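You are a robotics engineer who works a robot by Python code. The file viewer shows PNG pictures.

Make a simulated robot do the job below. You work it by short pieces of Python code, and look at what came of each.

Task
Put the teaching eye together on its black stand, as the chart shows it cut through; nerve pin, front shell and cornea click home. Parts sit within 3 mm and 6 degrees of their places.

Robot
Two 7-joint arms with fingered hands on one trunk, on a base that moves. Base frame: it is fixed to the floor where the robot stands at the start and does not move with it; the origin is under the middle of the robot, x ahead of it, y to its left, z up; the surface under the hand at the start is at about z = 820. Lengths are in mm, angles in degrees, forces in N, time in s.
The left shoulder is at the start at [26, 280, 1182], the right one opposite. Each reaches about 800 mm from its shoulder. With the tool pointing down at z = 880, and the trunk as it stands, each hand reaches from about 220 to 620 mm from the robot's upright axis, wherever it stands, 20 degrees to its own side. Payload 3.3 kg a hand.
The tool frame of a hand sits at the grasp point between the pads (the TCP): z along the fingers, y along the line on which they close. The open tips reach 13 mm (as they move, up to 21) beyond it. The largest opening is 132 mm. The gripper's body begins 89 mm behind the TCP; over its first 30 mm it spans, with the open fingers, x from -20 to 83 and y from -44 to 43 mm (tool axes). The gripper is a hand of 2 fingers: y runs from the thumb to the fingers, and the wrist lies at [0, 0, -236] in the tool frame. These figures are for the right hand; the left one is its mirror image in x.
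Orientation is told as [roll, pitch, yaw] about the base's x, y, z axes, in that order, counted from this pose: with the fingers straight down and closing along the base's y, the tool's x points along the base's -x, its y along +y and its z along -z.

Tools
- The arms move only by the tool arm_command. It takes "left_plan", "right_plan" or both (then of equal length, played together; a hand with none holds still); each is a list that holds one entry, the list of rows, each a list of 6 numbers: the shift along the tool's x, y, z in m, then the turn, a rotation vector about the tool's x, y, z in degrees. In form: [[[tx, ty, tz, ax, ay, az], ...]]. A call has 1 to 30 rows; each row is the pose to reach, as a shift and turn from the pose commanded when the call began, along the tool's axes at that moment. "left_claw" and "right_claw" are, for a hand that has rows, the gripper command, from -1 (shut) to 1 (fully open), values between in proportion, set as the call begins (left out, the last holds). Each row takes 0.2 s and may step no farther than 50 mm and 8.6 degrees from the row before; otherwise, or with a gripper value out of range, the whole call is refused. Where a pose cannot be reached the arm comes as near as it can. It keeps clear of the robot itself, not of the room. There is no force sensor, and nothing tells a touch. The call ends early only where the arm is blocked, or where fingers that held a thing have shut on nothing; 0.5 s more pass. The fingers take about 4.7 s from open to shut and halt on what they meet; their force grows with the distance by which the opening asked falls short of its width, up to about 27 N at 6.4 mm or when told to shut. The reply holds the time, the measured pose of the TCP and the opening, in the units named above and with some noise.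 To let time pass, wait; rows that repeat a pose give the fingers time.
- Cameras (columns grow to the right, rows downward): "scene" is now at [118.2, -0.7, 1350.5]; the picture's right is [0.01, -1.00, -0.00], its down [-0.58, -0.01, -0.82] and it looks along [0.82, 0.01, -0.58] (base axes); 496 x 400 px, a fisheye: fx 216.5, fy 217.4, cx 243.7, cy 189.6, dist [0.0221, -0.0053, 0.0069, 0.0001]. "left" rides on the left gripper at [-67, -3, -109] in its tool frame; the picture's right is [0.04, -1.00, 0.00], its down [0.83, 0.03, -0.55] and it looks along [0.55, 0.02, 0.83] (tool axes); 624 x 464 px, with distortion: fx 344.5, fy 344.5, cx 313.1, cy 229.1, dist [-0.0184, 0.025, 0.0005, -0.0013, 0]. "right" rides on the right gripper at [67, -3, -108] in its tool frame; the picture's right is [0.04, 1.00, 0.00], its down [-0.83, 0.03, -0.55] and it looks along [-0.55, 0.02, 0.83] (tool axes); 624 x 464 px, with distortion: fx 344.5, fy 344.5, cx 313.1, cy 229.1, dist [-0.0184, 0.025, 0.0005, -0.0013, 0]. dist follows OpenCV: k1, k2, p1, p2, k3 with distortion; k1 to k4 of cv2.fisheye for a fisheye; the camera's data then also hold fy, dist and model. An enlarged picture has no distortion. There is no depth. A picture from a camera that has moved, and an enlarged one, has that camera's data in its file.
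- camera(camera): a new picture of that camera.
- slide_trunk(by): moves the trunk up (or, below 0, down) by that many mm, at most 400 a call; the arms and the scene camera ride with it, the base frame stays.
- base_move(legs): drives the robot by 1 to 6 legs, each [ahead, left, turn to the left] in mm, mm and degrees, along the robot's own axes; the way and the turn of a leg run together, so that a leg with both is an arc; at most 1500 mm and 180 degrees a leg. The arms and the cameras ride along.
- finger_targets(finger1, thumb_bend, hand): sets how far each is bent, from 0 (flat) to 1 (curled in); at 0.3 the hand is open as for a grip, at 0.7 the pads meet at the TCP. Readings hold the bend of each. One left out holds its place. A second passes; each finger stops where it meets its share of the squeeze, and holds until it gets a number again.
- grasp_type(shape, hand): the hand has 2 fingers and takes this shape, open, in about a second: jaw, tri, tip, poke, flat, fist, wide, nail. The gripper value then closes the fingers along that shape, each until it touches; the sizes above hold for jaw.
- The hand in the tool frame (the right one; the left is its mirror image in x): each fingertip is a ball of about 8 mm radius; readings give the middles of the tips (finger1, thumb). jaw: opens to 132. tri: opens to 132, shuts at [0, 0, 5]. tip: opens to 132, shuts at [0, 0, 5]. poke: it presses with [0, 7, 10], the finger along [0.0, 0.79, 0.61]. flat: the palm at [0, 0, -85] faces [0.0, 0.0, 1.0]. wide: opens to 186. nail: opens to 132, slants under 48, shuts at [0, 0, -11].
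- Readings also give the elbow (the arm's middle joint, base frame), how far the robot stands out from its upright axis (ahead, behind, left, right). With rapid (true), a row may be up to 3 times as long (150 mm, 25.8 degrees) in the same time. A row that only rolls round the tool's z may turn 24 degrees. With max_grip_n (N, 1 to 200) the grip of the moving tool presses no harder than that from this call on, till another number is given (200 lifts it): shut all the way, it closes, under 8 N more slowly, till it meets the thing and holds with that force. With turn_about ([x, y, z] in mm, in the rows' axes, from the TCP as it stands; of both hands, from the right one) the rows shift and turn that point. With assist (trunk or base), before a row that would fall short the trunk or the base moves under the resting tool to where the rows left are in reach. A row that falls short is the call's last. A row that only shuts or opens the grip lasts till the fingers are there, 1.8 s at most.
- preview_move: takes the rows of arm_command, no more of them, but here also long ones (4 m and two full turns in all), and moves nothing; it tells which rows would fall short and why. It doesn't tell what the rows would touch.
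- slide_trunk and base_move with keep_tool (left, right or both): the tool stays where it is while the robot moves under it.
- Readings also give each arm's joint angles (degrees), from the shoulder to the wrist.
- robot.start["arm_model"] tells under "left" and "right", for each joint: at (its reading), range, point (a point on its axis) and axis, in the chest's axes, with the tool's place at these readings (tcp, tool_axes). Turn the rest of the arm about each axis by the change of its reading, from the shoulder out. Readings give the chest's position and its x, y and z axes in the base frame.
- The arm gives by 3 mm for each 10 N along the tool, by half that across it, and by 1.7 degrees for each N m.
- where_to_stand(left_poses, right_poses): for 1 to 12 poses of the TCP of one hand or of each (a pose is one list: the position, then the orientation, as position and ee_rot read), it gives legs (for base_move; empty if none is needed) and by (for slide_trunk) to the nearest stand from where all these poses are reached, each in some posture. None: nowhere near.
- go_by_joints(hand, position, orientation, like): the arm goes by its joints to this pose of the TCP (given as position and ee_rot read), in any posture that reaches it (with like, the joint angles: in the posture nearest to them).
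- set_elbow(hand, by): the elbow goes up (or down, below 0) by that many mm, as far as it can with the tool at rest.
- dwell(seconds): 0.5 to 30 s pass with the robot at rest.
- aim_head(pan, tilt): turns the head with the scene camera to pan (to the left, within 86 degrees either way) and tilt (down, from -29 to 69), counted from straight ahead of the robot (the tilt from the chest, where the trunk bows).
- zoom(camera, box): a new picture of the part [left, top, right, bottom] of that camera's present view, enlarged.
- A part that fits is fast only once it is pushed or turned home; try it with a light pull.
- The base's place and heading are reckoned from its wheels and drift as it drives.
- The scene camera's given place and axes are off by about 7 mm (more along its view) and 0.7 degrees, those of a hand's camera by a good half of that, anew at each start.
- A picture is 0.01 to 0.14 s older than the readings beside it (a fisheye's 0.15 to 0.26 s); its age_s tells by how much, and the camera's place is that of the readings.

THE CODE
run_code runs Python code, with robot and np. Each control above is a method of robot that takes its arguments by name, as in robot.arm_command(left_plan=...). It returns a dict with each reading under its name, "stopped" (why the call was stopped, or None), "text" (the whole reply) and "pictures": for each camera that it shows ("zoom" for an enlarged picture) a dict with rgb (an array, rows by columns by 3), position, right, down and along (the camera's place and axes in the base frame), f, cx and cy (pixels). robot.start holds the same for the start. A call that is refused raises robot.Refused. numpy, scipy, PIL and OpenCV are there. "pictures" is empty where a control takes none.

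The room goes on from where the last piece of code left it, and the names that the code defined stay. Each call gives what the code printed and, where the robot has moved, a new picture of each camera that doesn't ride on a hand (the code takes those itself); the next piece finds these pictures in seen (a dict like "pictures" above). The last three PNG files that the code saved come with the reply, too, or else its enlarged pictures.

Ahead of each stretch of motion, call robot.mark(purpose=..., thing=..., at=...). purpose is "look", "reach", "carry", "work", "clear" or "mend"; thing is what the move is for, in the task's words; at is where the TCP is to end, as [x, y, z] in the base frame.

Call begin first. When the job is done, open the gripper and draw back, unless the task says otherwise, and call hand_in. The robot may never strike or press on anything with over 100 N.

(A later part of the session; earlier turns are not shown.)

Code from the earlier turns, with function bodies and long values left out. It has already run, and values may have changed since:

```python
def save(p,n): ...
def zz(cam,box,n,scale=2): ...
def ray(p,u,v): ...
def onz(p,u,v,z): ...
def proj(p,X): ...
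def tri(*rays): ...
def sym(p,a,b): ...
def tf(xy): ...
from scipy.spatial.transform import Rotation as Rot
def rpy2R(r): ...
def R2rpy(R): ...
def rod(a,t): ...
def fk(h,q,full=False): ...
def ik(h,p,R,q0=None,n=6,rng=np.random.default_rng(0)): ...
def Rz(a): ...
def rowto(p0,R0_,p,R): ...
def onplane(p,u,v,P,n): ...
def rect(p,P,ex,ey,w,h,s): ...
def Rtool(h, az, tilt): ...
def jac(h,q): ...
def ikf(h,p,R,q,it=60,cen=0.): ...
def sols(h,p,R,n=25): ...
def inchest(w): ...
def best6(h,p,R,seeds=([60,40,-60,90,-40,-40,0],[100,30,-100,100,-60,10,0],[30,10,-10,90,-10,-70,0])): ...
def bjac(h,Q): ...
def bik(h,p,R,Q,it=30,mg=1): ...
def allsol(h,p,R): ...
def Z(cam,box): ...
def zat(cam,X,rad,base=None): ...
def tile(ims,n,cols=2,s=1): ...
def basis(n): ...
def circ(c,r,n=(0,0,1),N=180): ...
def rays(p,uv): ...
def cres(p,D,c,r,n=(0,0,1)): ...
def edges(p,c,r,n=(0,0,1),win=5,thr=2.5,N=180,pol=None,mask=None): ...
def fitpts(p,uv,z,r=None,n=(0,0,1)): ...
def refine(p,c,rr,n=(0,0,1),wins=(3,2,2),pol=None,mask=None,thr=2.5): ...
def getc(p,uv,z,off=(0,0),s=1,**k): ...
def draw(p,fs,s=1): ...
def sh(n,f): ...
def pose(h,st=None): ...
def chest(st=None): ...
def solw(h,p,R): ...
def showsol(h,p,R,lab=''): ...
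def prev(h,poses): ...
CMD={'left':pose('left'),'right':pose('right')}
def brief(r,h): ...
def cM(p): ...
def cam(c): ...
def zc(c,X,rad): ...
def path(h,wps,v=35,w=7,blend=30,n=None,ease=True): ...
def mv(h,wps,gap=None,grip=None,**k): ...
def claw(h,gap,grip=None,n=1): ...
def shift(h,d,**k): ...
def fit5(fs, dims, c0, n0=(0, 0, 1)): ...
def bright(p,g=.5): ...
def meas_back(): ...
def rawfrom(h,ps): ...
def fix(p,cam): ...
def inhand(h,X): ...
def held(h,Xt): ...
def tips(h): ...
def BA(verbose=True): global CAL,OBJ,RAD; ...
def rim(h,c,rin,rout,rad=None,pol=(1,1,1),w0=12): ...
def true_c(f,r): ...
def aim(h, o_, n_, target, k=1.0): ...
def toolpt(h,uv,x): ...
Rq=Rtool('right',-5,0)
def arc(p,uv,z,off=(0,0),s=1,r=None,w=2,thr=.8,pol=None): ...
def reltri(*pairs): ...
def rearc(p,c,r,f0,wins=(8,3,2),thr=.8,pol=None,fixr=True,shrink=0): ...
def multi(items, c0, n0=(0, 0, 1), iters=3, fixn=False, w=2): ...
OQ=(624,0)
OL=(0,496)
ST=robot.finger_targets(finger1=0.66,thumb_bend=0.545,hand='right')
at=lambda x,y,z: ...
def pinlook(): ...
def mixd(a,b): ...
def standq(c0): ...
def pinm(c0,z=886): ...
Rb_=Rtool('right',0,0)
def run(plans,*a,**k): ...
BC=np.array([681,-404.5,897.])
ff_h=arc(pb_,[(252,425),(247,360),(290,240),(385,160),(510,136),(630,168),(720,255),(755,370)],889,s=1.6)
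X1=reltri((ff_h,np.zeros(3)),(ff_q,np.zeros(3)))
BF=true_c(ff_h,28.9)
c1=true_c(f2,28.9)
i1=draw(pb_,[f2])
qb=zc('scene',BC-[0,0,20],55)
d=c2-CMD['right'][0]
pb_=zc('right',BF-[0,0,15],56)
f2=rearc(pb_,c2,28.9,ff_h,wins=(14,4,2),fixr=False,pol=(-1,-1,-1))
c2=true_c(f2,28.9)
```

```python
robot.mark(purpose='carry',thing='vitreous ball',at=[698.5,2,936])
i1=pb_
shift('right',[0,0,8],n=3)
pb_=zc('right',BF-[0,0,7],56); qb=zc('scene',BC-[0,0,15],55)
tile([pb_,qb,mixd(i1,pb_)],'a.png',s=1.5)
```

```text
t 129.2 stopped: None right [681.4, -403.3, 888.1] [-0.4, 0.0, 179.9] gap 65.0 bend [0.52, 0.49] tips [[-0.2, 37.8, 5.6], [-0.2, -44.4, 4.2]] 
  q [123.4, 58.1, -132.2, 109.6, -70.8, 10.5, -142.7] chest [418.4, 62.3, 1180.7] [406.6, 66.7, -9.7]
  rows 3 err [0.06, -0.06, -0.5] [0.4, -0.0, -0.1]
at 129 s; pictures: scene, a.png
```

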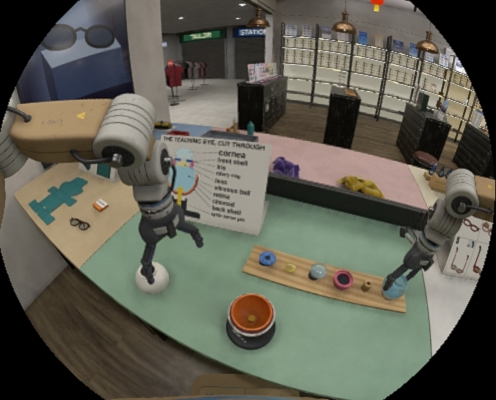

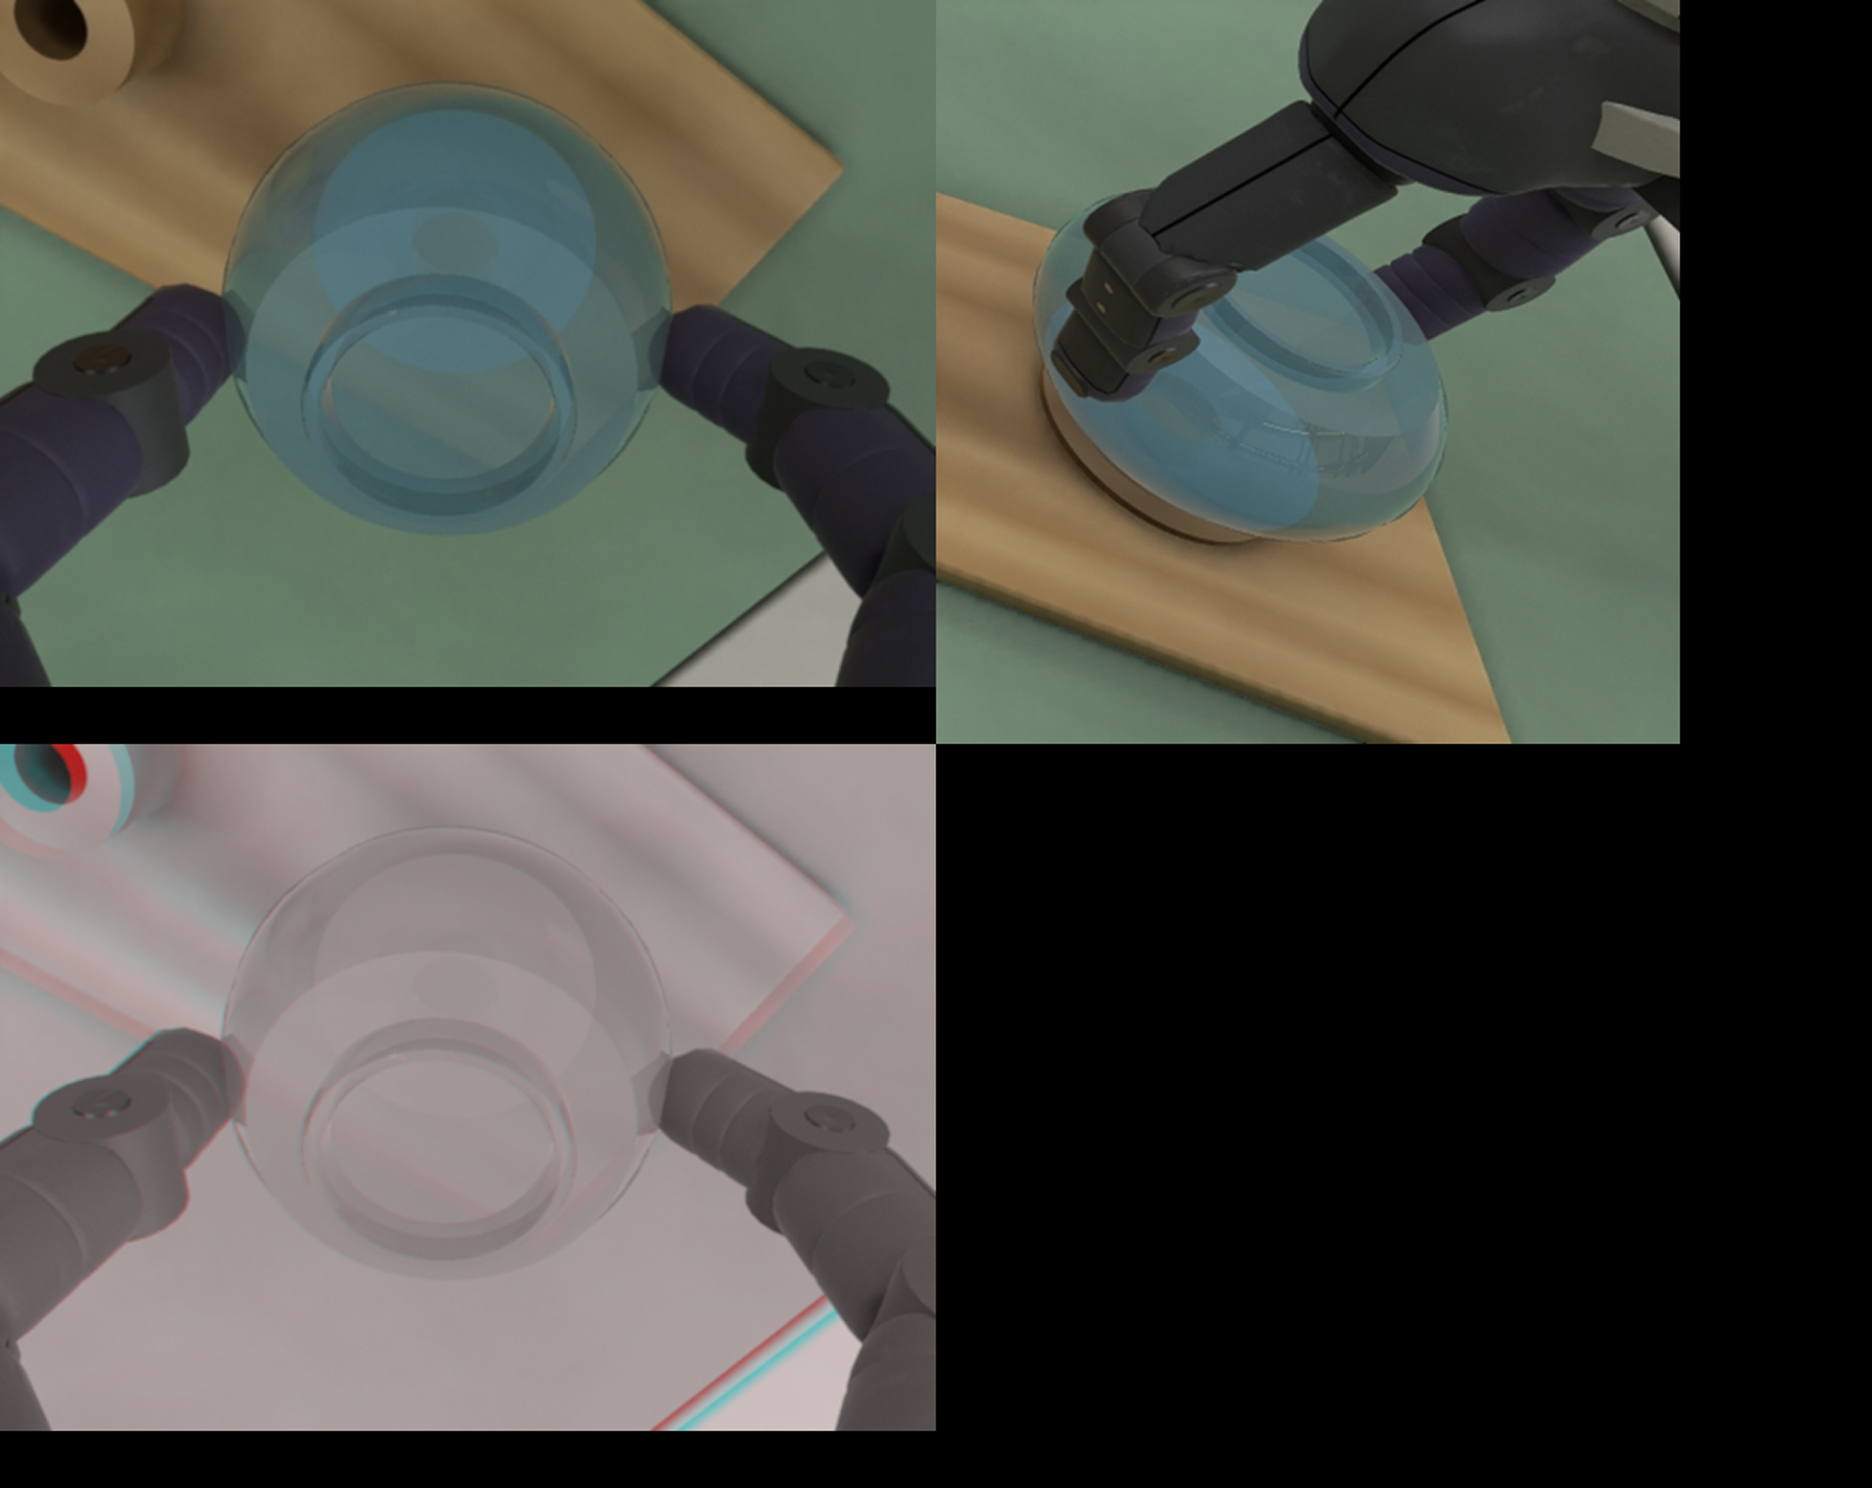

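```python
ph0=ff_h['p']; d0=arc(ph0,[(325,295),(312,220),(360,100),(440,48),(510,37),(620,75),(690,170),(698,260),(675,325)],840,s=1.6,pol=(0,0,-1)); sh('disc',d0)
o=ph0['position']; k=(680.7-o[0])/(d0['c'][0]-o[0]); Xd=o+(d0['c']-o)*k; RD=d0['r']*k; HD=Xd[2]-890.75; print(Xd,RD,HD)
def ballpose(p,pts_top,pts_disc,c0,s=1.5,off=(0,0)):
    return multi([(p,pts_top,off,s,28.9,0,(-1,-1,-1)),(p,pts_disc,off,s,RD,HD,(0,0,-1))],c0)
cB,nB,fB=ballpose(pb_,[(246,360),(275,280),(350,223),(440,207),(540,230),(610,290),(635,360)],[(330,305),(315,240),(355,150),(455,109),(560,152),(596,240),(578,312)],[681,-400,898])
HBt=inhand('right',cB); HBn=CMD['right'][1].T@nB; print(HBt,HBn)
tile([draw(ph0,[d0]),draw(pb_,fB)],'a.png',s=1.3)
```

```text
disc [680.79, -404.41, 840.0] r 28.26 n 112 rms 0.05
[ 680.7 -404.4  839.7] 28.298654921106053 -51.004719006220284
  origin [681.17, -400.04, 897.25] lean [-0.04, 0.93] rms 0.05 [78, 116]
[-0.2 -3.2 -8.6] [-0. -0. -1.]
at 129 s; pictures: a.png
```

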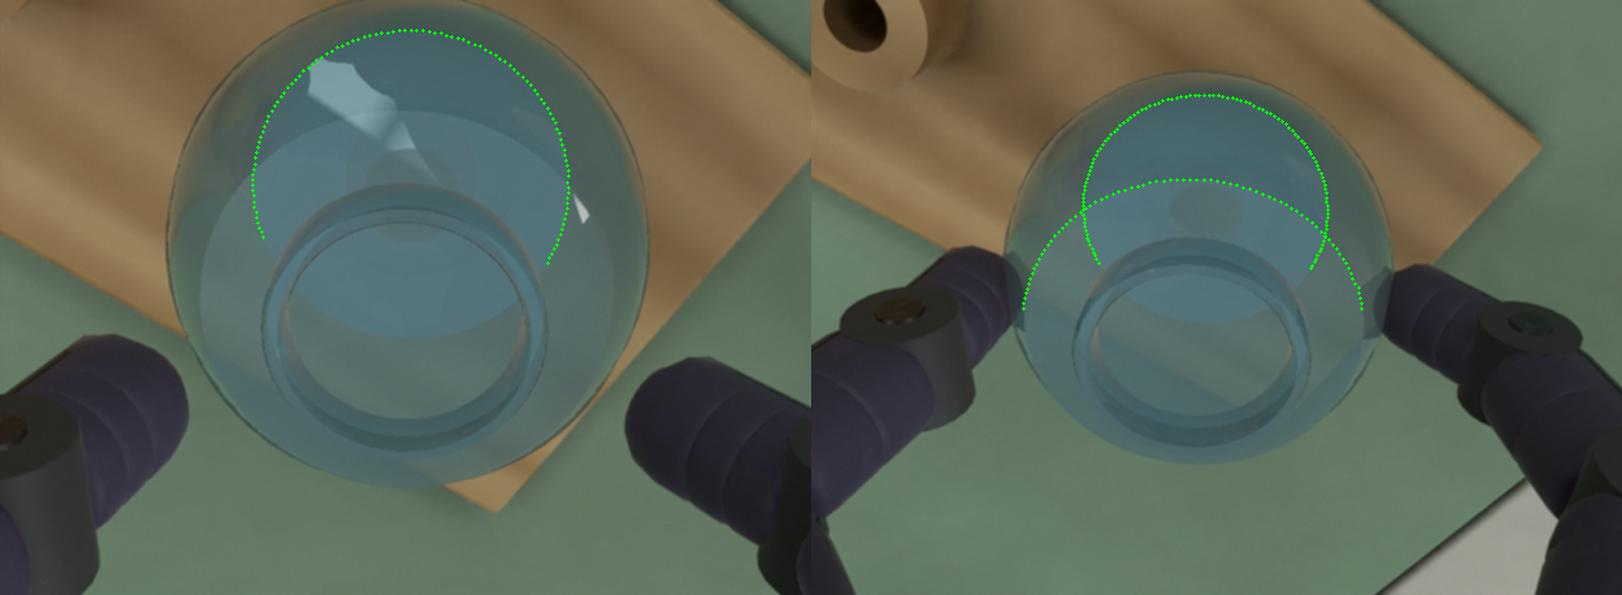

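```python
def place_pose(h,Ht,Hn,R,target,k=1.):
    n=R@Hn; R2=Rot.from_rotvec(np.cross(n,[0,0,1.])*k).as_matrix()@R
    return np.array(target,float)-R2@Ht,R2
tp=place_pose('right',HBt,HBn,Rq,[698.0,1.4,964],k=.75); p0=CMD['right'][0]
mv('right',[(p0+[0,10,105],Rb_),(tp[0]+[0,0,48],tp[1]),tp],v=34,blend=[55,22])
o=held('right',HBt); print(o)
pw=zc('right',o-[0,0,35],62); q=zc('scene',o-[0,0,35],62); l=zc('left',o-[0,0,35],65)
tile([draw(pw,[(o,28.9)]),q,l],'a.png',s=1.4)
```

```text
t 133.8 stopped: None right [698.5, -2.9, 957.6] [-0.9, 0.0, 174.8] gap 65.0 bend [0.52, 0.49] tips [[-0.2, 37.8, 5.6], [-0.2, -44.4, 4.2]] 
  q [122.9, -5.7, -104.7, 104.5, -63.5, 25.1, -72.4] chest [418.3, 65.4, 1182.2] [406.6, 66.7, -9.7]
  rows 17 err [0.6, -1.2, 2.28] [0.2, -0.04, -0.2]
[698.    1.4 964. ]
at 134 s; pictures: scene, a.png
```

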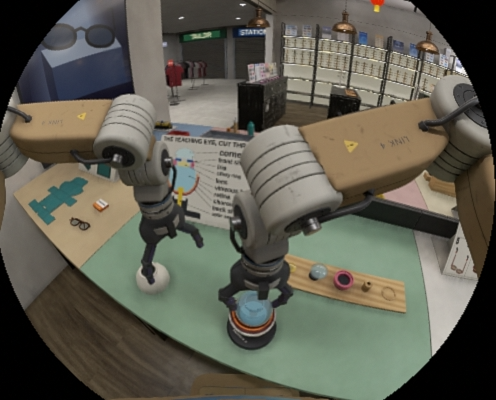

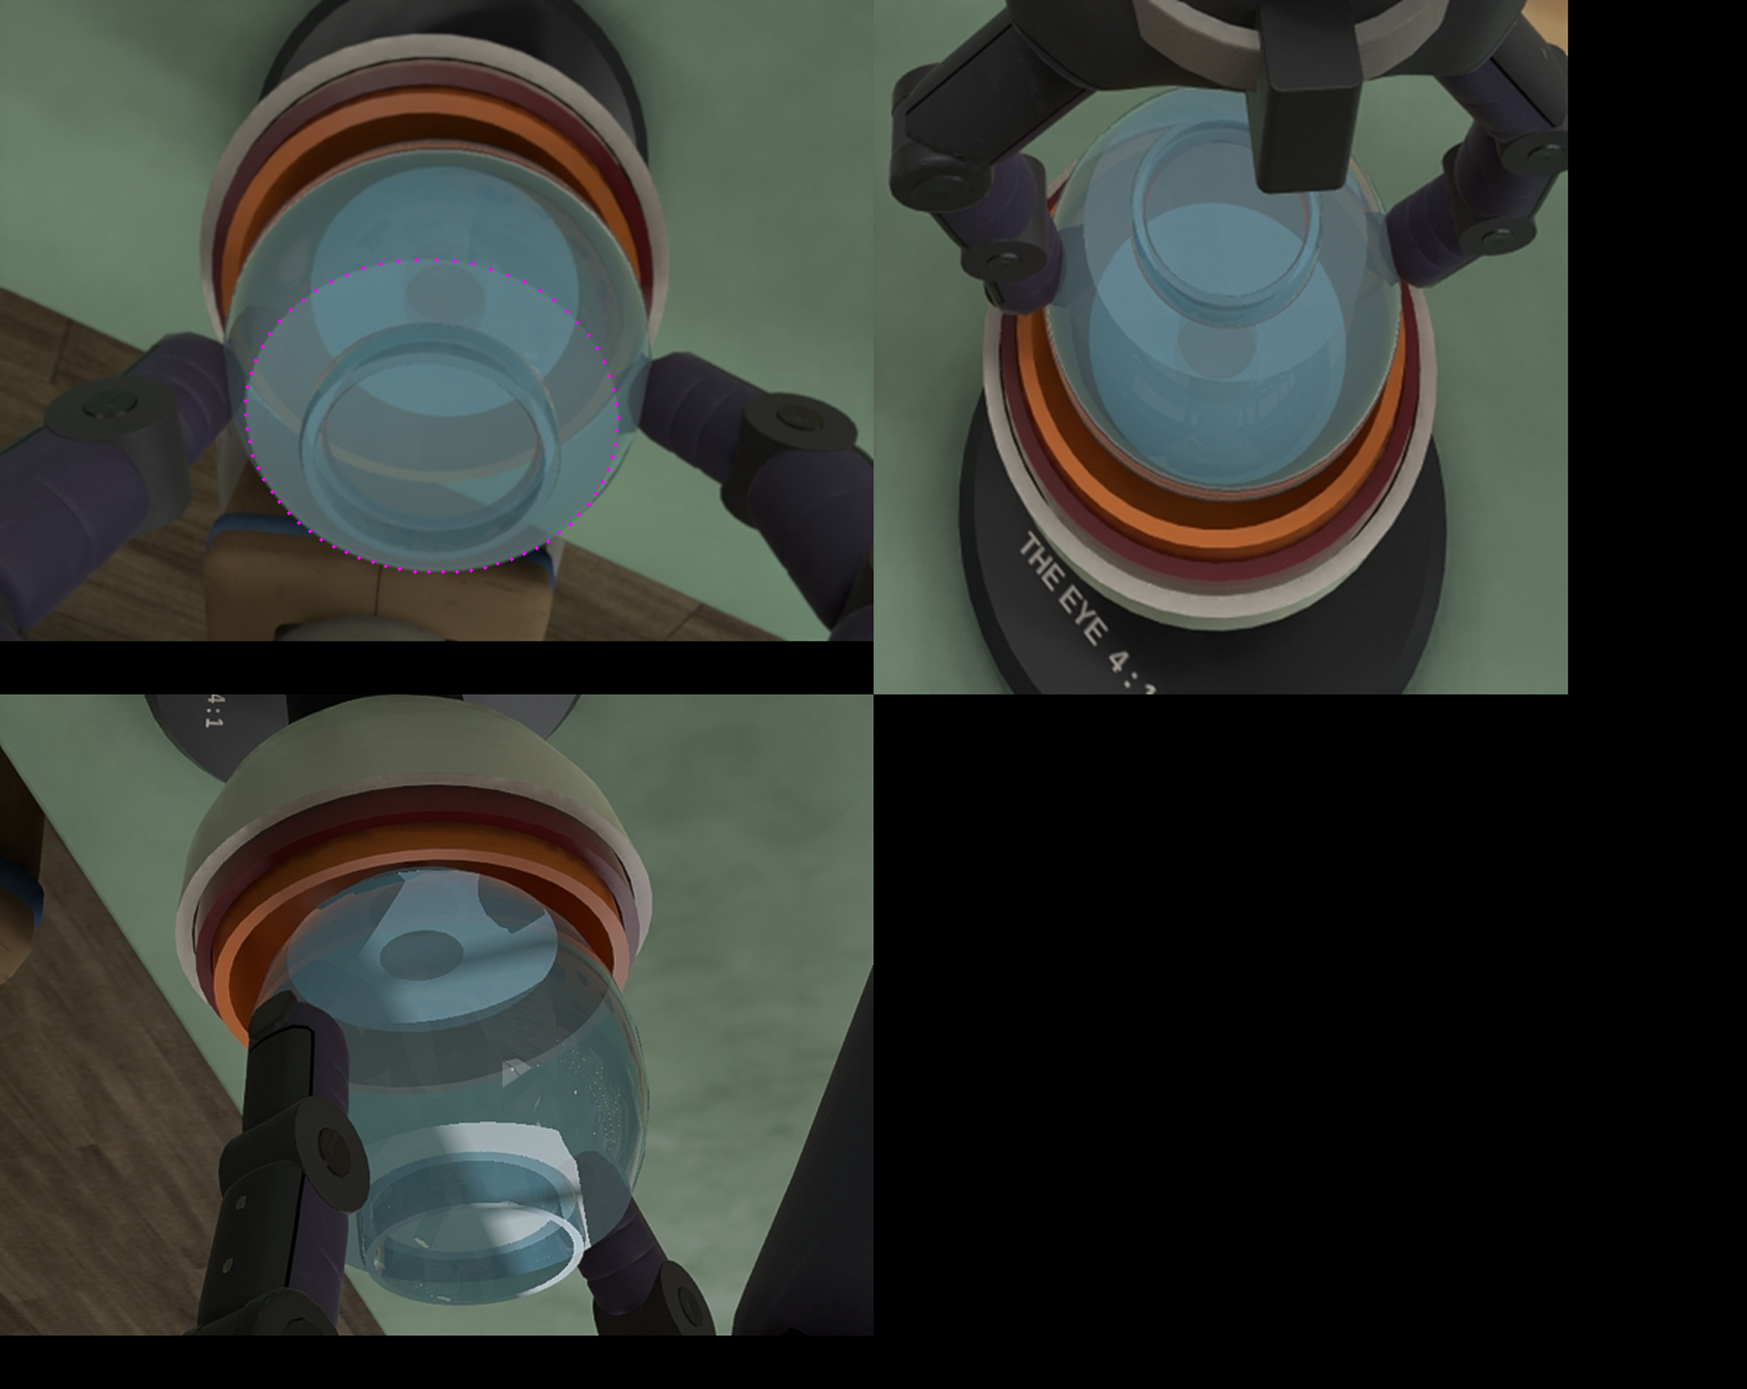

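```python
bk_h=arc(pw,[(215,335),(200,250),(240,135),(325,58),(430,33),(540,62),(630,145),(669,260),(660,330)],912.2,s=1.4); sh('back hand',bk_h)
bk_q=arc(q,[(988,322),(984,385),(1020,500),(1100,585),(1215,617),(1325,580),(1405,485),(1435,370),(1425,295)],912.2,s=1.4,off=OQ,pol=(-1,0,-1)); sh('back scene',bk_q)
bk_l=arc(l,[(192,920),(235,858),(325,803),(440,785),(550,805),(620,860),(637,905)],912.2,s=1.4,off=OL,pol=(1,1,1)); sh('back left',bk_l)
d_h=arc(pw,[(330,355),(311,290),(350,207),(445,166),(545,207),(579,295),(560,355)],913,s=1.4,pol=(0,0,-1)); sh('disc hand',d_h)
d_q=arc(q,[(1130,450),(1089,350),(1125,243),(1217,202),(1310,245),(1346,350),(1310,450),(1220,489)],913,s=1.4,off=OQ,pol=(0,0,-1)); sh('disc scene',d_q)
d_l=arc(l,[(320,1010),(288,965),(330,905),(430,876),(520,895),(558,945),(520,1000),(420,1030)],913,s=1.4,off=OL,pol=(0,0,-1)); sh('disc left',d_l)
X=reltri((d_h,true_c(bk_h,50)),(d_q,bk_q),(d_l,true_c(bk_l,46.37)))
print(true_c(d_h,RD)-true_c(bk_h,50), true_c(bk_h,50), true_c(bk_l,46.37))
reltri((d_h,true_c(bk_h,50)),(d_l,true_c(bk_l,46.37)))
```

```text
back hand [699.98, 3.28, 912.2] r 49.06 n 101 rms 0.07
back scene [698.18, 2.76, 912.2] r 49.86 n 93 rms 0.07
back left [700.02, 3.02, 912.2] r 46.08 n 80 rms 0.09
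disc hand [698.04, 1.16, 913.0] r 28.29 n 116 rms 0.05
disc scene [698.96, 0.75, 913.0] r 28.33 n 157 rms 0.08
disc left [697.55, -1.78, 913.0] r 28.29 n 93 rms 0.19
  rel [-0.39, -2.06, 3.42] miss [0.49, 0.37, 0.31]
[-0.7 -2.3  3.7] [698.7   3.5 909.3] [699.    1.9 911.1]
  rel [-0.73, -2.41, 3.01] miss [0.29, 0.29]
at 134 s; pictures: none, as the robot has not moved
```

```python
p0,R_=CMD['right']
run({'right':[(p0+d,R_) for d in np.array([[.5,1.4,-3],[.55,1.55,-8],[.55,1.55,-13],[.55,1.55,-15.5]])]})
def ballrel(dz):
    global pw,q,l
    c=np.array([698.5,2.5,913-dz]); pw=zc('right',c+[0,0,15],62); q=zc('scene',c+[0,0,15],62); l=zc('left',c+[0,0,15],65); out=[]; ims=[]
    for p,b0,d0_,pol,R0_ in ((pw,bk_h,d_h,None,50),(q,bk_q,d_q,(-1,0,-1),None),(l,bk_l,d_l,(1,1,1),46.37)):
        b=rearc(p,b0['c'],b0['r'],b0,wins=(6,3,2),fixr=False,pol=pol,shrink=.25); ref=true_c(b,R0_) if R0_ else b['c']
        d=rearc(p,ref+[0,-.7,3.4-dz],RD,d0_,wins=(7,3,2),fixr=False,pol=(0,0,-1)); sh('b',b); sh('d',d); out.append((d,ref)); ims.append(draw(p,[b,d]))
    tile(ims,'a.png',s=1.3); return reltri(*out),out
X,out=ballrel(15.5)
```

```text
t 134.9 stopped: None right [699.0, -0.9, 942.5] [-0.9, -0.1, 174.8] gap 65.0 bend [0.52, 0.49] tips [[-0.2, 37.8, 5.6], [-0.2, -44.4, 4.2]] 
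  q [120.8, -6.7, -106.2, 104.1, -62.7, 22.9, -72.4] chest [418.3, 65.5, 1182.2] [406.6, 66.6, -9.7]
  rows 4 err [0.55, -0.75, 2.68] [0.21, 0.05, -0.2]
b [699.48, 3.9, 912.2] r 49.12 n 85 rms 0.05
d [698.71, 2.7, 897.65] r 28.26 n 116 rms 0.06
b [698.2, 2.85, 912.2] r 49.92 n 78 rms 0.08
d [699.28, 1.2, 900.1] r 28.27 n 154 rms 0.07
b [699.87, 2.88, 912.2] r 46.28 n 58 rms 0.05
d [700.94, 2.13, 899.78] r 27.85 n 78 rms 0.15
  rel [0.76, -1.37, -12.39] miss [0.45, 0.5, 0.47]
at 135 s; pictures: scene, a.png
```

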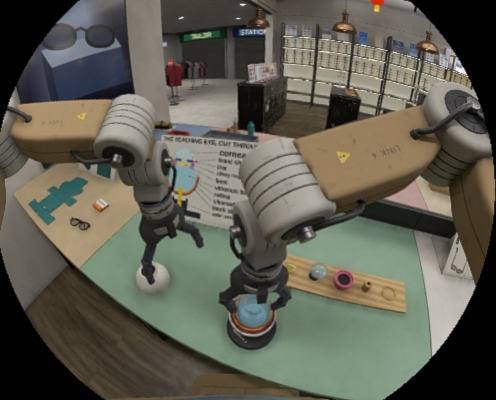

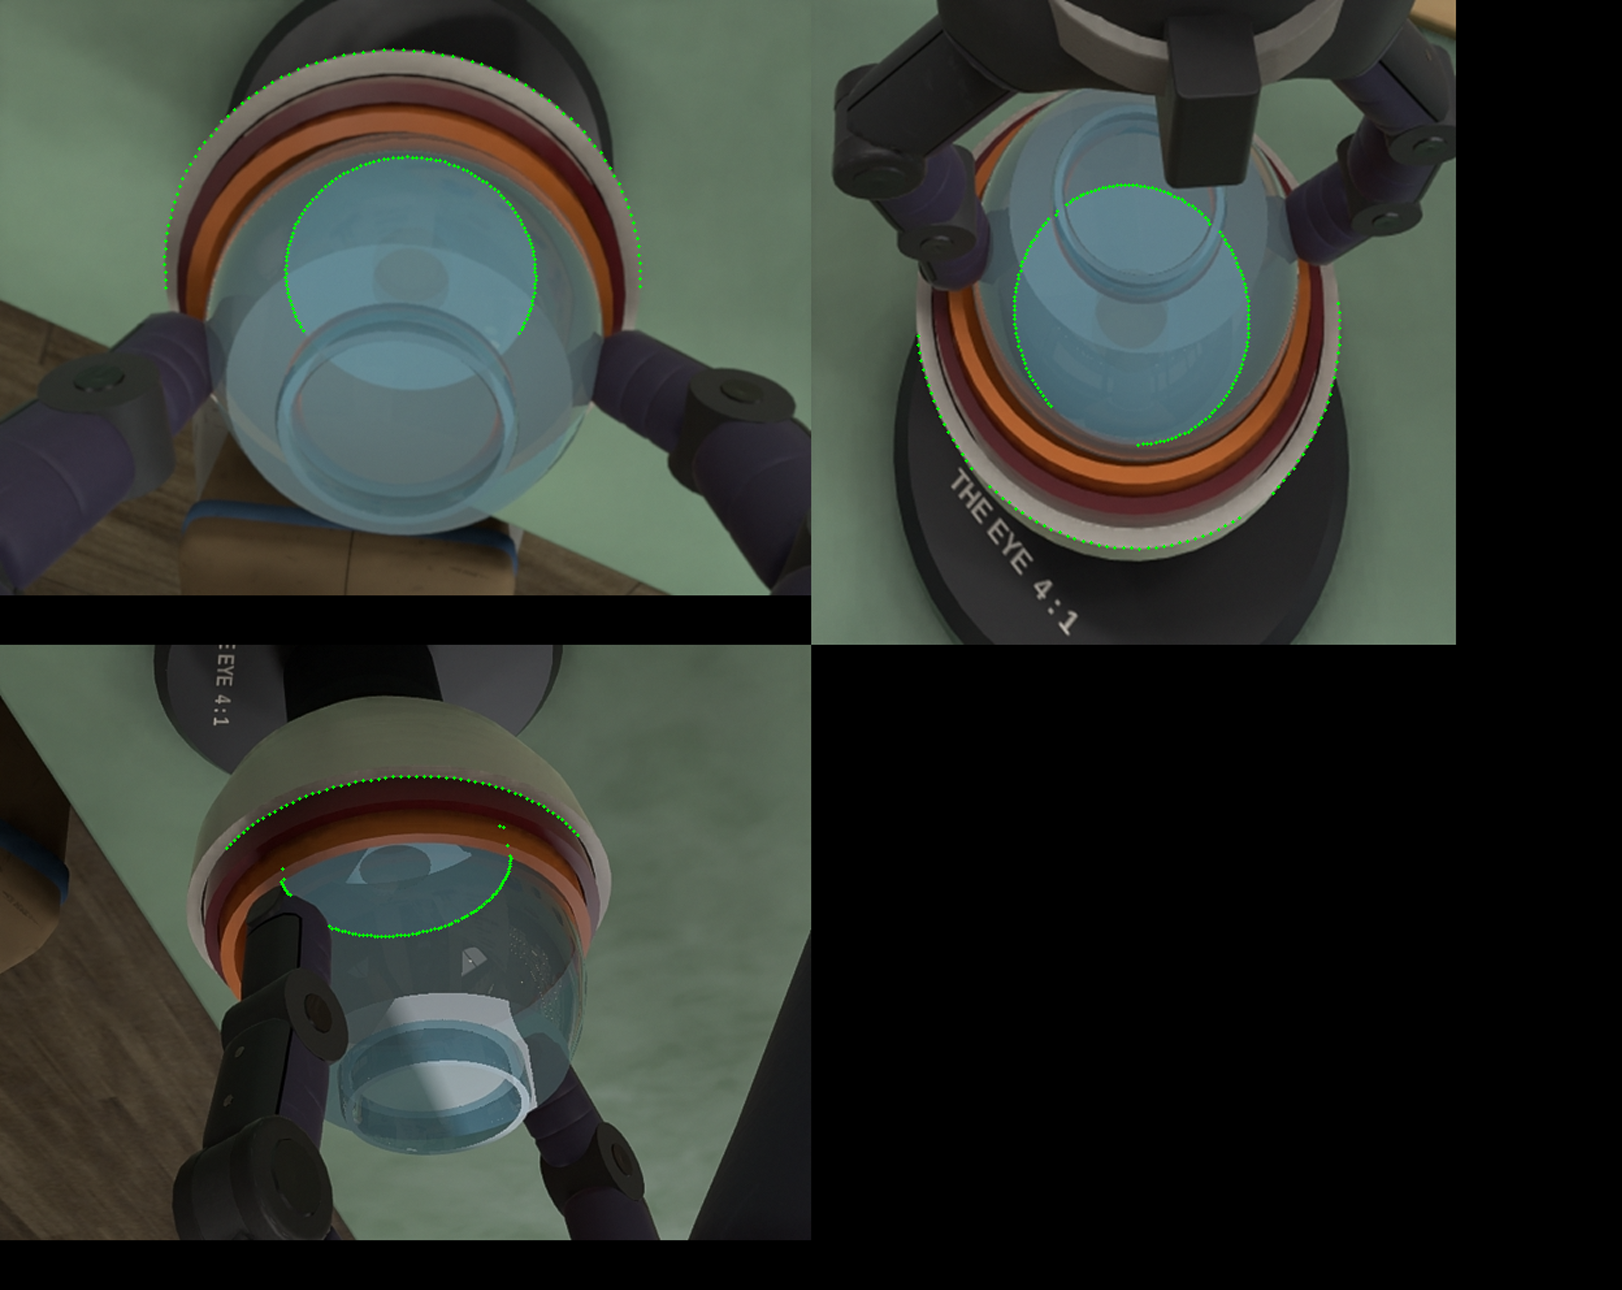

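```python
p0,R_=CMD['right']
run({'right':[(p0+d,R_) for d in np.array([[-.55,.75,-1],[-.55,.75,-3],[-.55,.75,-5],[-.55,.75,-6.5]])]})
X,out=ballrel(22)
print(inhand('right',true_c(out[0][0],RD)),HBt+HBn*HD)
```

```text
t 136.0 stopped: None right [698.1, -1.4, 938.5] [-0.9, 0.1, 174.8] gap 64.9 bend [0.52, 0.49] tips [[-0.2, 37.8, 5.6], [0.1, -43.5, 5.6]] 
  q [120.3, -7.1, -106.5, 104.1, -62.7, 22.3, -72.2] chest [418.0, 65.5, 1182.3] [406.6, 66.6, -9.7]
  rows 4 err [0.2, -2.0, 5.18] [0.19, -0.14, -0.2]
b [700.93, 3.67, 912.2] r 48.29 n 85 rms 0.06
d [697.14, 3.51, 888.99] r 28.68 n 115 rms 0.05
b [698.07, 3.03, 912.2] r 49.92 n 79 rms 0.07
d [698.33, 2.32, 893.6] r 28.31 n 152 rms 0.10
b [700.03, 2.81, 912.2] r 46.29 n 58 rms 0.07
d [699.11, 2.17, 893.3] r 29.49 n 75 rms 0.25
  rel [-0.55, -0.41, -17.89] miss [0.66, 0.54, 0.57]
[-0.1 -2.3 42.3] [-0.1 -2.4 42.4]
at 136 s; pictures: scene, a.png
```

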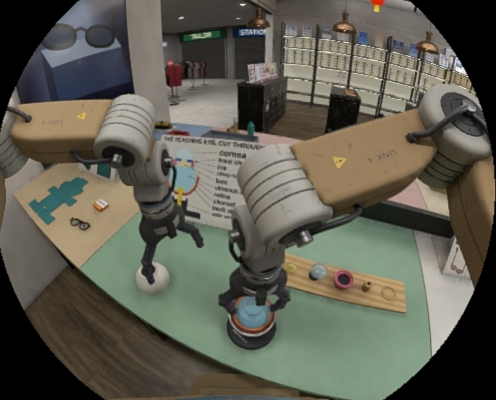

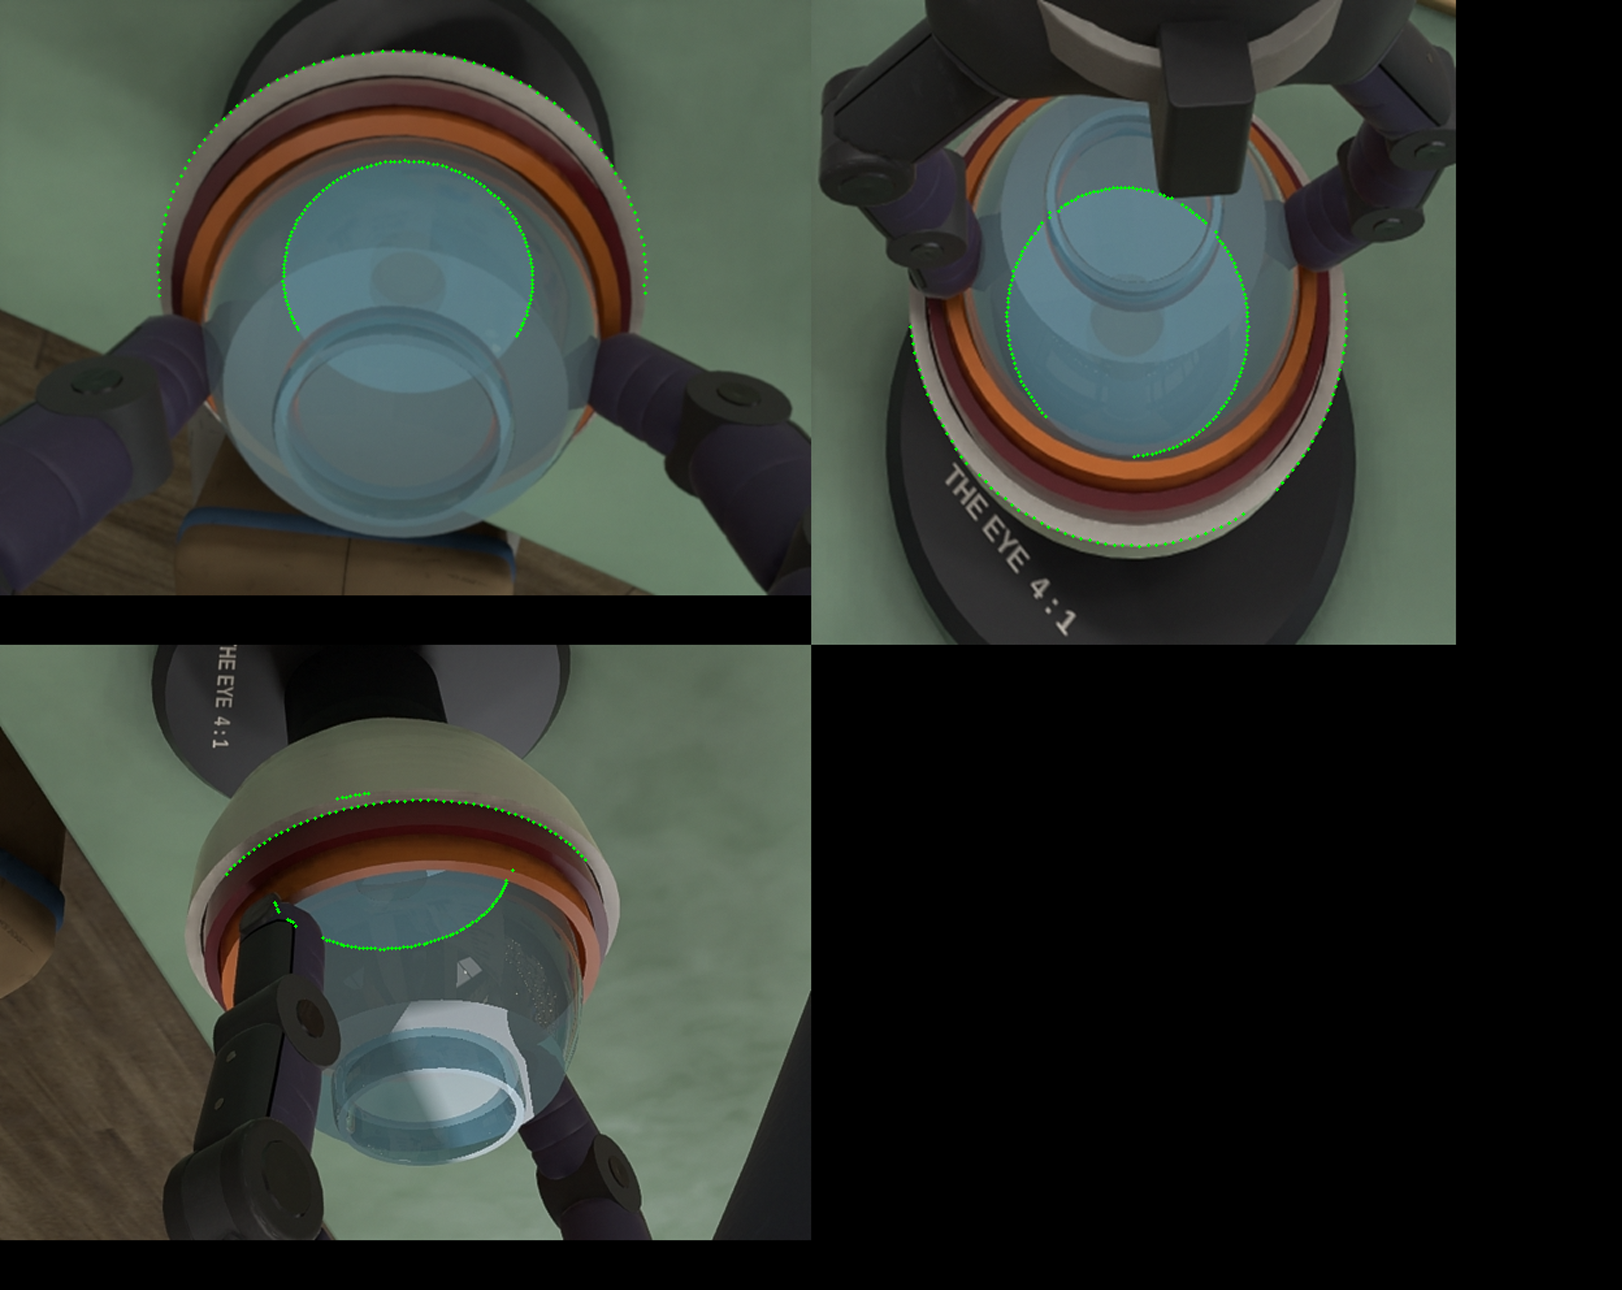

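```python
tt_=tips('right')+[0,0,4.6]
l=zc('left',tt_[1]-[0,0,6],22); a1=zc('right',tips('right')[1]-[0,0,6],20); a2=zc('right',tips('right')[0]-[0,0,6],20); l_=zc('left',tt_[0]-[0,0,6],22)
tile([bright(l,.7),bright(l_,.7),bright(a1,.7),bright(a2,.7)],'a.png',s=1.3)
```

```text
at 136 s; pictures: a.png
```

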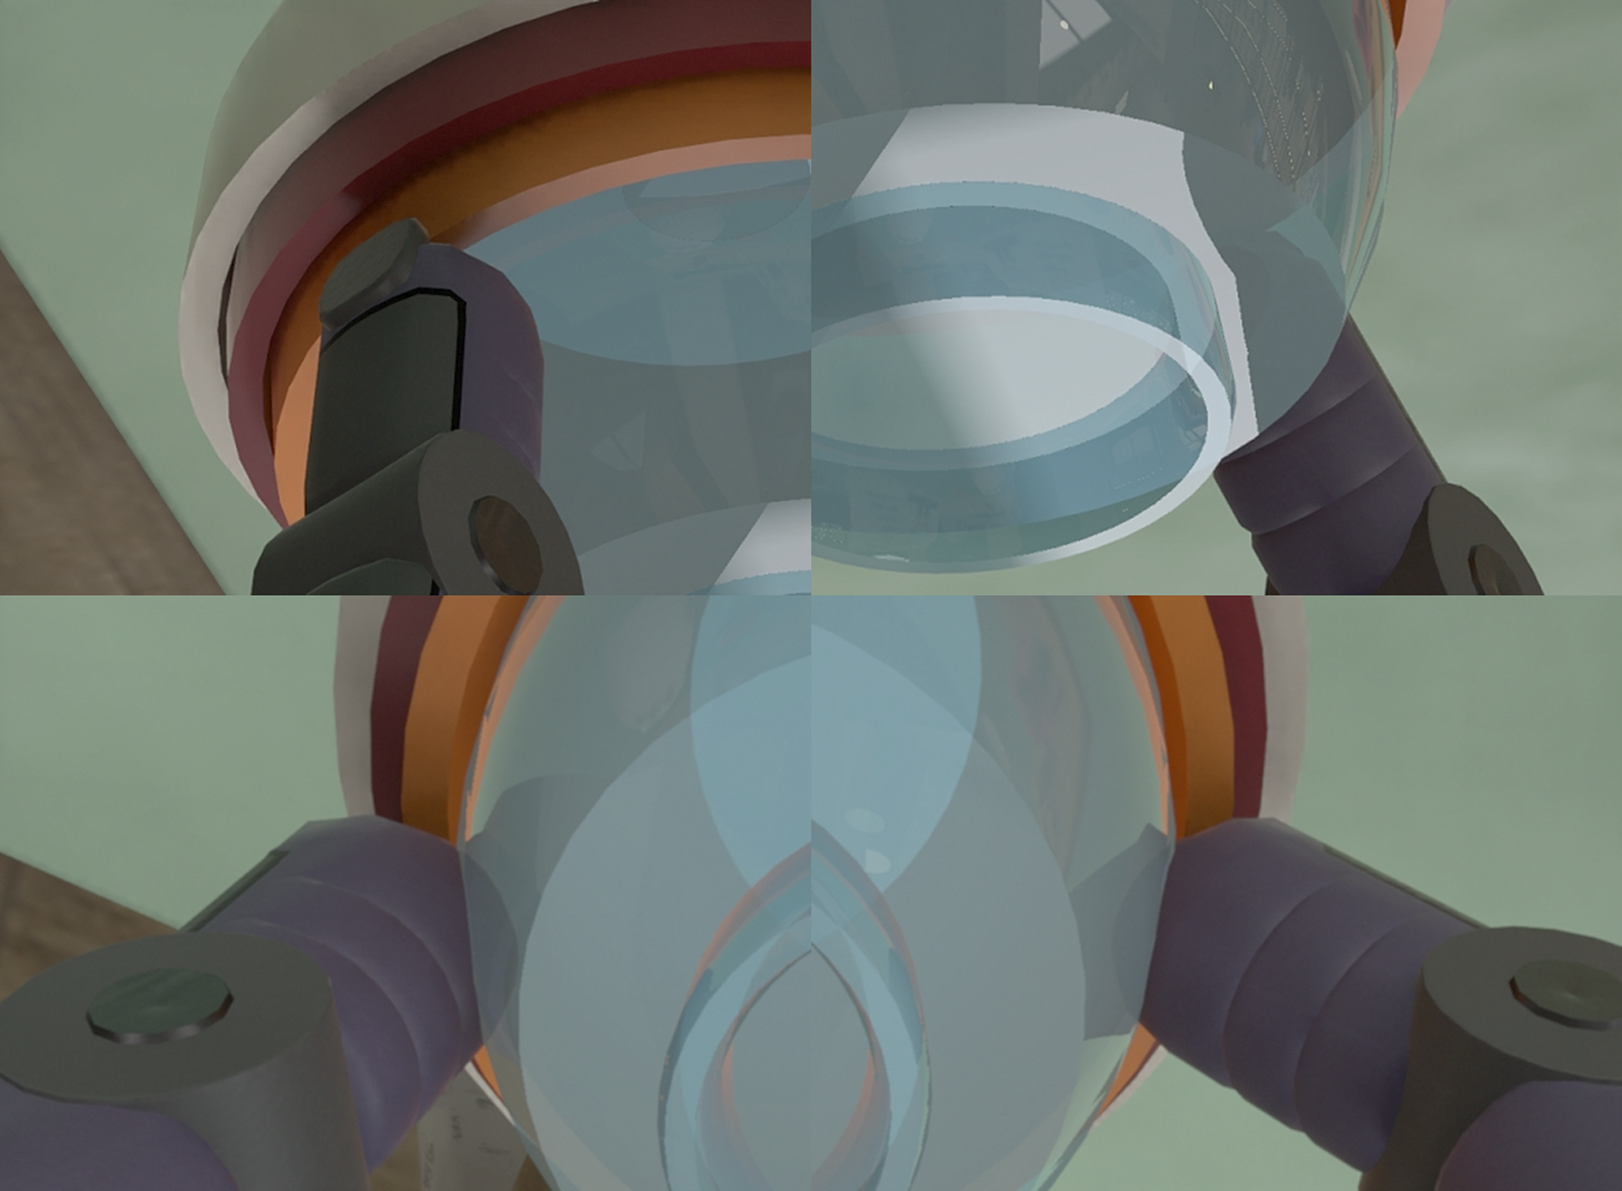

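```python
p0,R_=CMD['right']
run({'right':[(p0+d,R_) for d in np.array([[.3,-.1,1.8],[.75,-.25,2.2],[.75,-.25,1],[.75,-.25,0]])]})
X,out=ballrel(21)
print('hand rel',true_c(out[0][0],RD)-out[0][1],out[0][1])
```

```text
t 137.0 stopped: None right [698.6, -1.1, 938.3] [-0.8, -0.1, 174.9] gap 64.9 bend [0.52, 0.49] tips [[-0.2, 37.8, 5.6], [0.1, -43.5, 5.6]] 
  q [120.3, -7.3, -106.6, 103.8, -62.7, 22.4, -72.3] chest [418.0, 65.6, 1182.3] [406.6, 66.6, -9.7]
  rows 4 err [-0.05, -1.45, 4.98] [0.11, 0.06, -0.1]
b [701.21, 3.23, 912.2] r 48.35 n 85 rms 0.04
d [698.39, 3.22, 890.16] r 28.46 n 115 rms 0.05
b [697.99, 2.87, 912.2] r 49.96 n 79 rms 0.07
d [698.3, 2.3, 894.6] r 28.25 n 154 rms 0.07
b [700.16, 2.92, 912.2] r 46.18 n 57 rms 0.06
d [699.91, 2.94, 893.9] r 29.18 n 79 rms 0.23
  rel [-0.15, -0.24, -17.81] miss [0.54, 0.6, 0.59]
hand rel [ -0.3  -0.4 -16.7] [699.    3.5 907.8]
at 137 s; pictures: scene, a.png
```

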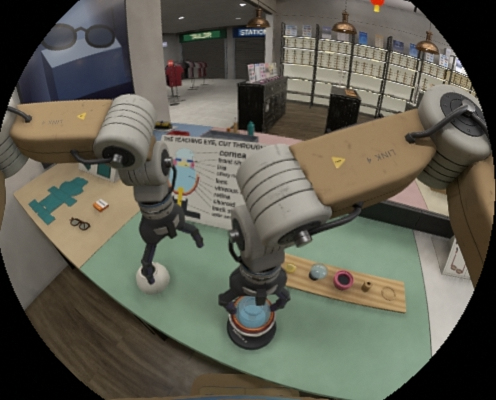

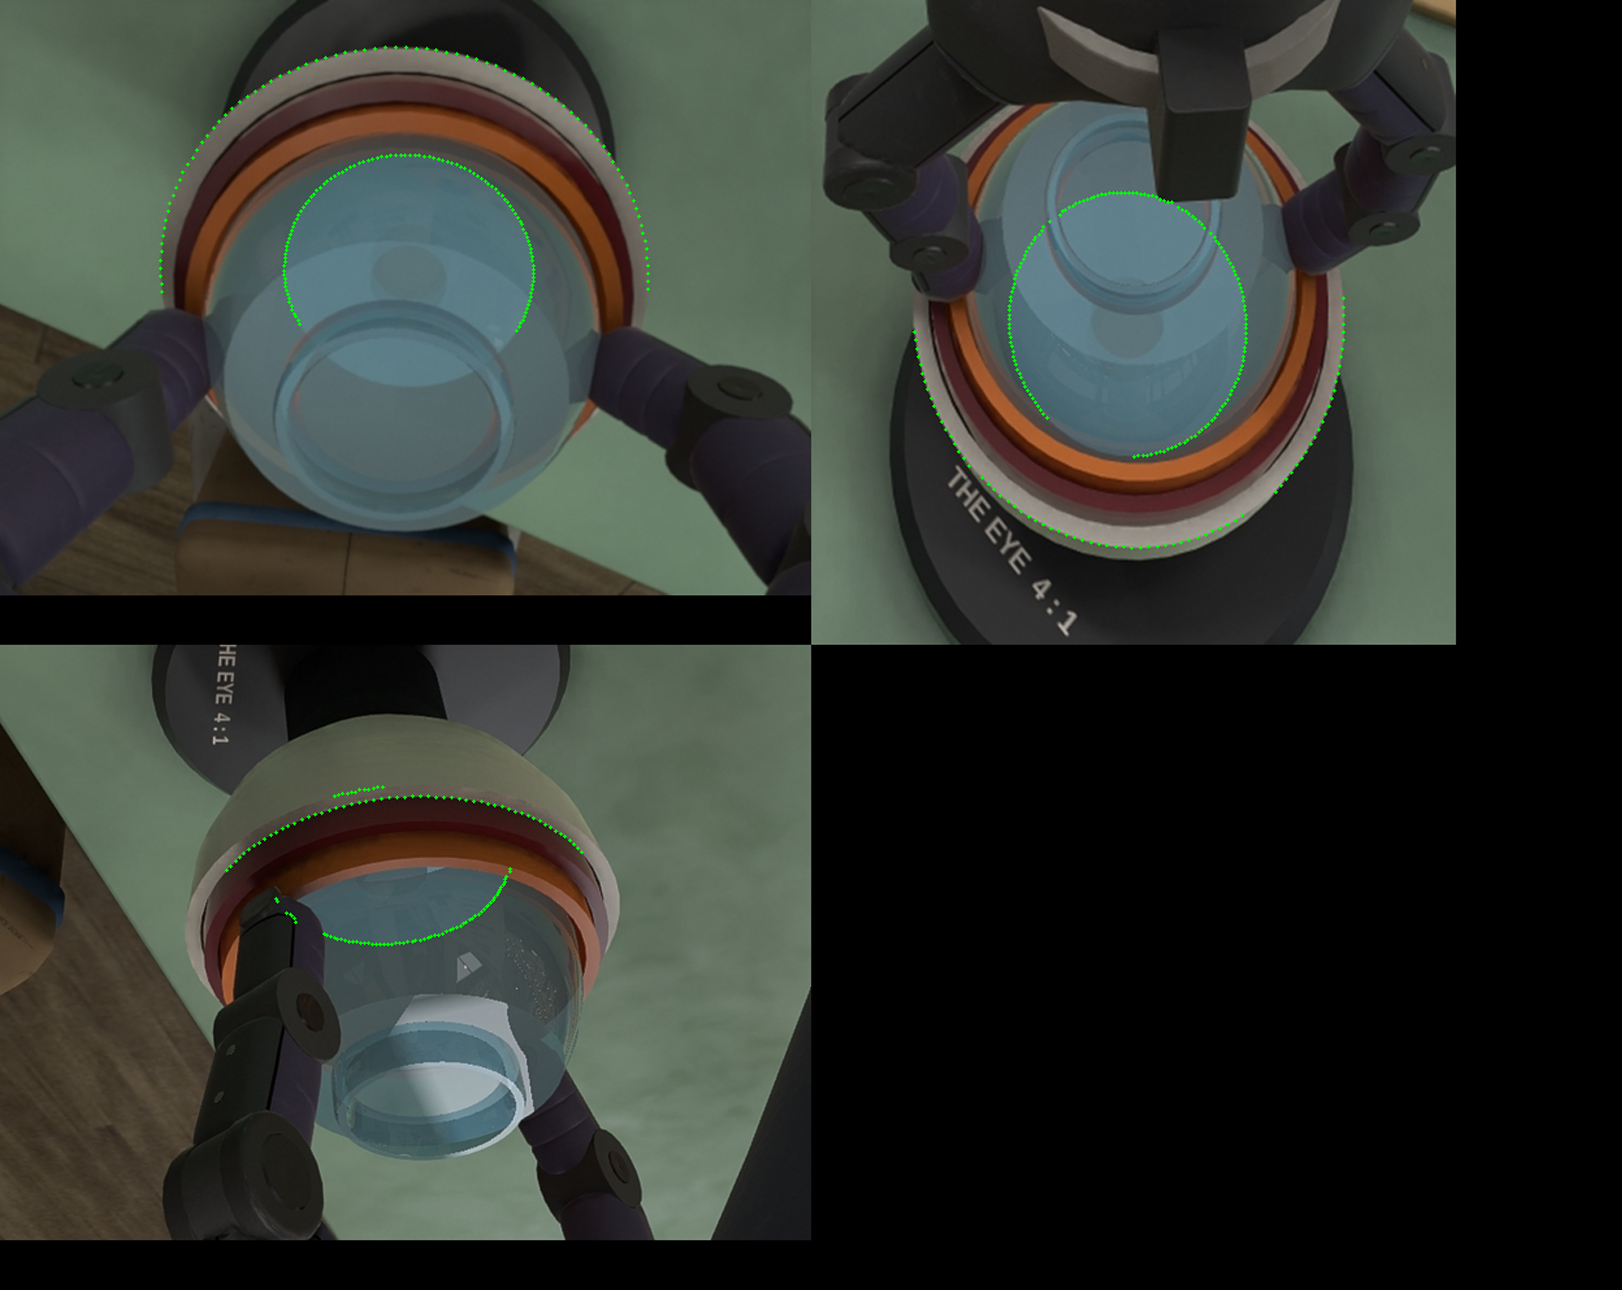

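```python
shift('right',[.1,-.15,1.7],n=1)
robot.mark(purpose='clear',thing='vitreous ball',at=(CMD['right'][0]+[0,0,35]).tolist())
claw('right',92)
X,out=ballrel(29.5)
print('hand rel',true_c(out[0][0],RD)-out[0][1],out[0][1])
```

```text
t 137.5 stopped: None right [698.3, -0.5, 937.4] [-0.8, -0.2, 174.9] gap 64.9 bend [0.52, 0.49] tips [[-0.2, 37.8, 5.6], [0.1, -43.5, 5.6]] 
  q [120.3, -7.1, -106.5, 104.0, -62.7, 22.4, -72.4] chest [418.2, 65.7, 1182.2] [406.6, 66.7, -9.7]
  rows 1 err [-0.45, -0.7, 2.38] [0.12, 0.16, -0.1]
t 138.8 stopped: None right [698.6, -0.3, 937.2] [-1.0, -0.1, 174.8] gap 91.2 bend [0.42, 0.43] tips [[0.2, 54.5, 4.3], [0.1, -53.9, 4.0]] 
  q [120.2, -6.9, -106.5, 104.0, -62.6, 22.2, -72.4] chest [418.2, 65.5, 1182.2] [406.6, 66.6, -9.7]
  rows 1 err [-0.15, -0.5, 2.18] [0.31, 0.05, -0.2]
b [700.01, 3.33, 912.2] r 48.96 n 85 rms 0.05
d [698.29, 3.45, 883.3] r 28.24 n 114 rms 0.05
b [698.05, 2.77, 912.2] r 49.95 n 79 rms 0.07
d [697.45, 2.77, 886.1] r 28.16 n 141 rms 0.10
b [699.87, 2.76, 912.2] r 46.27 n 57 rms 0.05
d [700.85, 4.66, 885.74] r 28.61 n 55 rms 0.09
  rel [-0.45, 0.08, -27.77] miss [0.55, 0.5, 0.5]
hand rel [ -0.5  -0.1 -26.5] [698.6   3.5 909.4]
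at 139 s; pictures: scene, a.png
```

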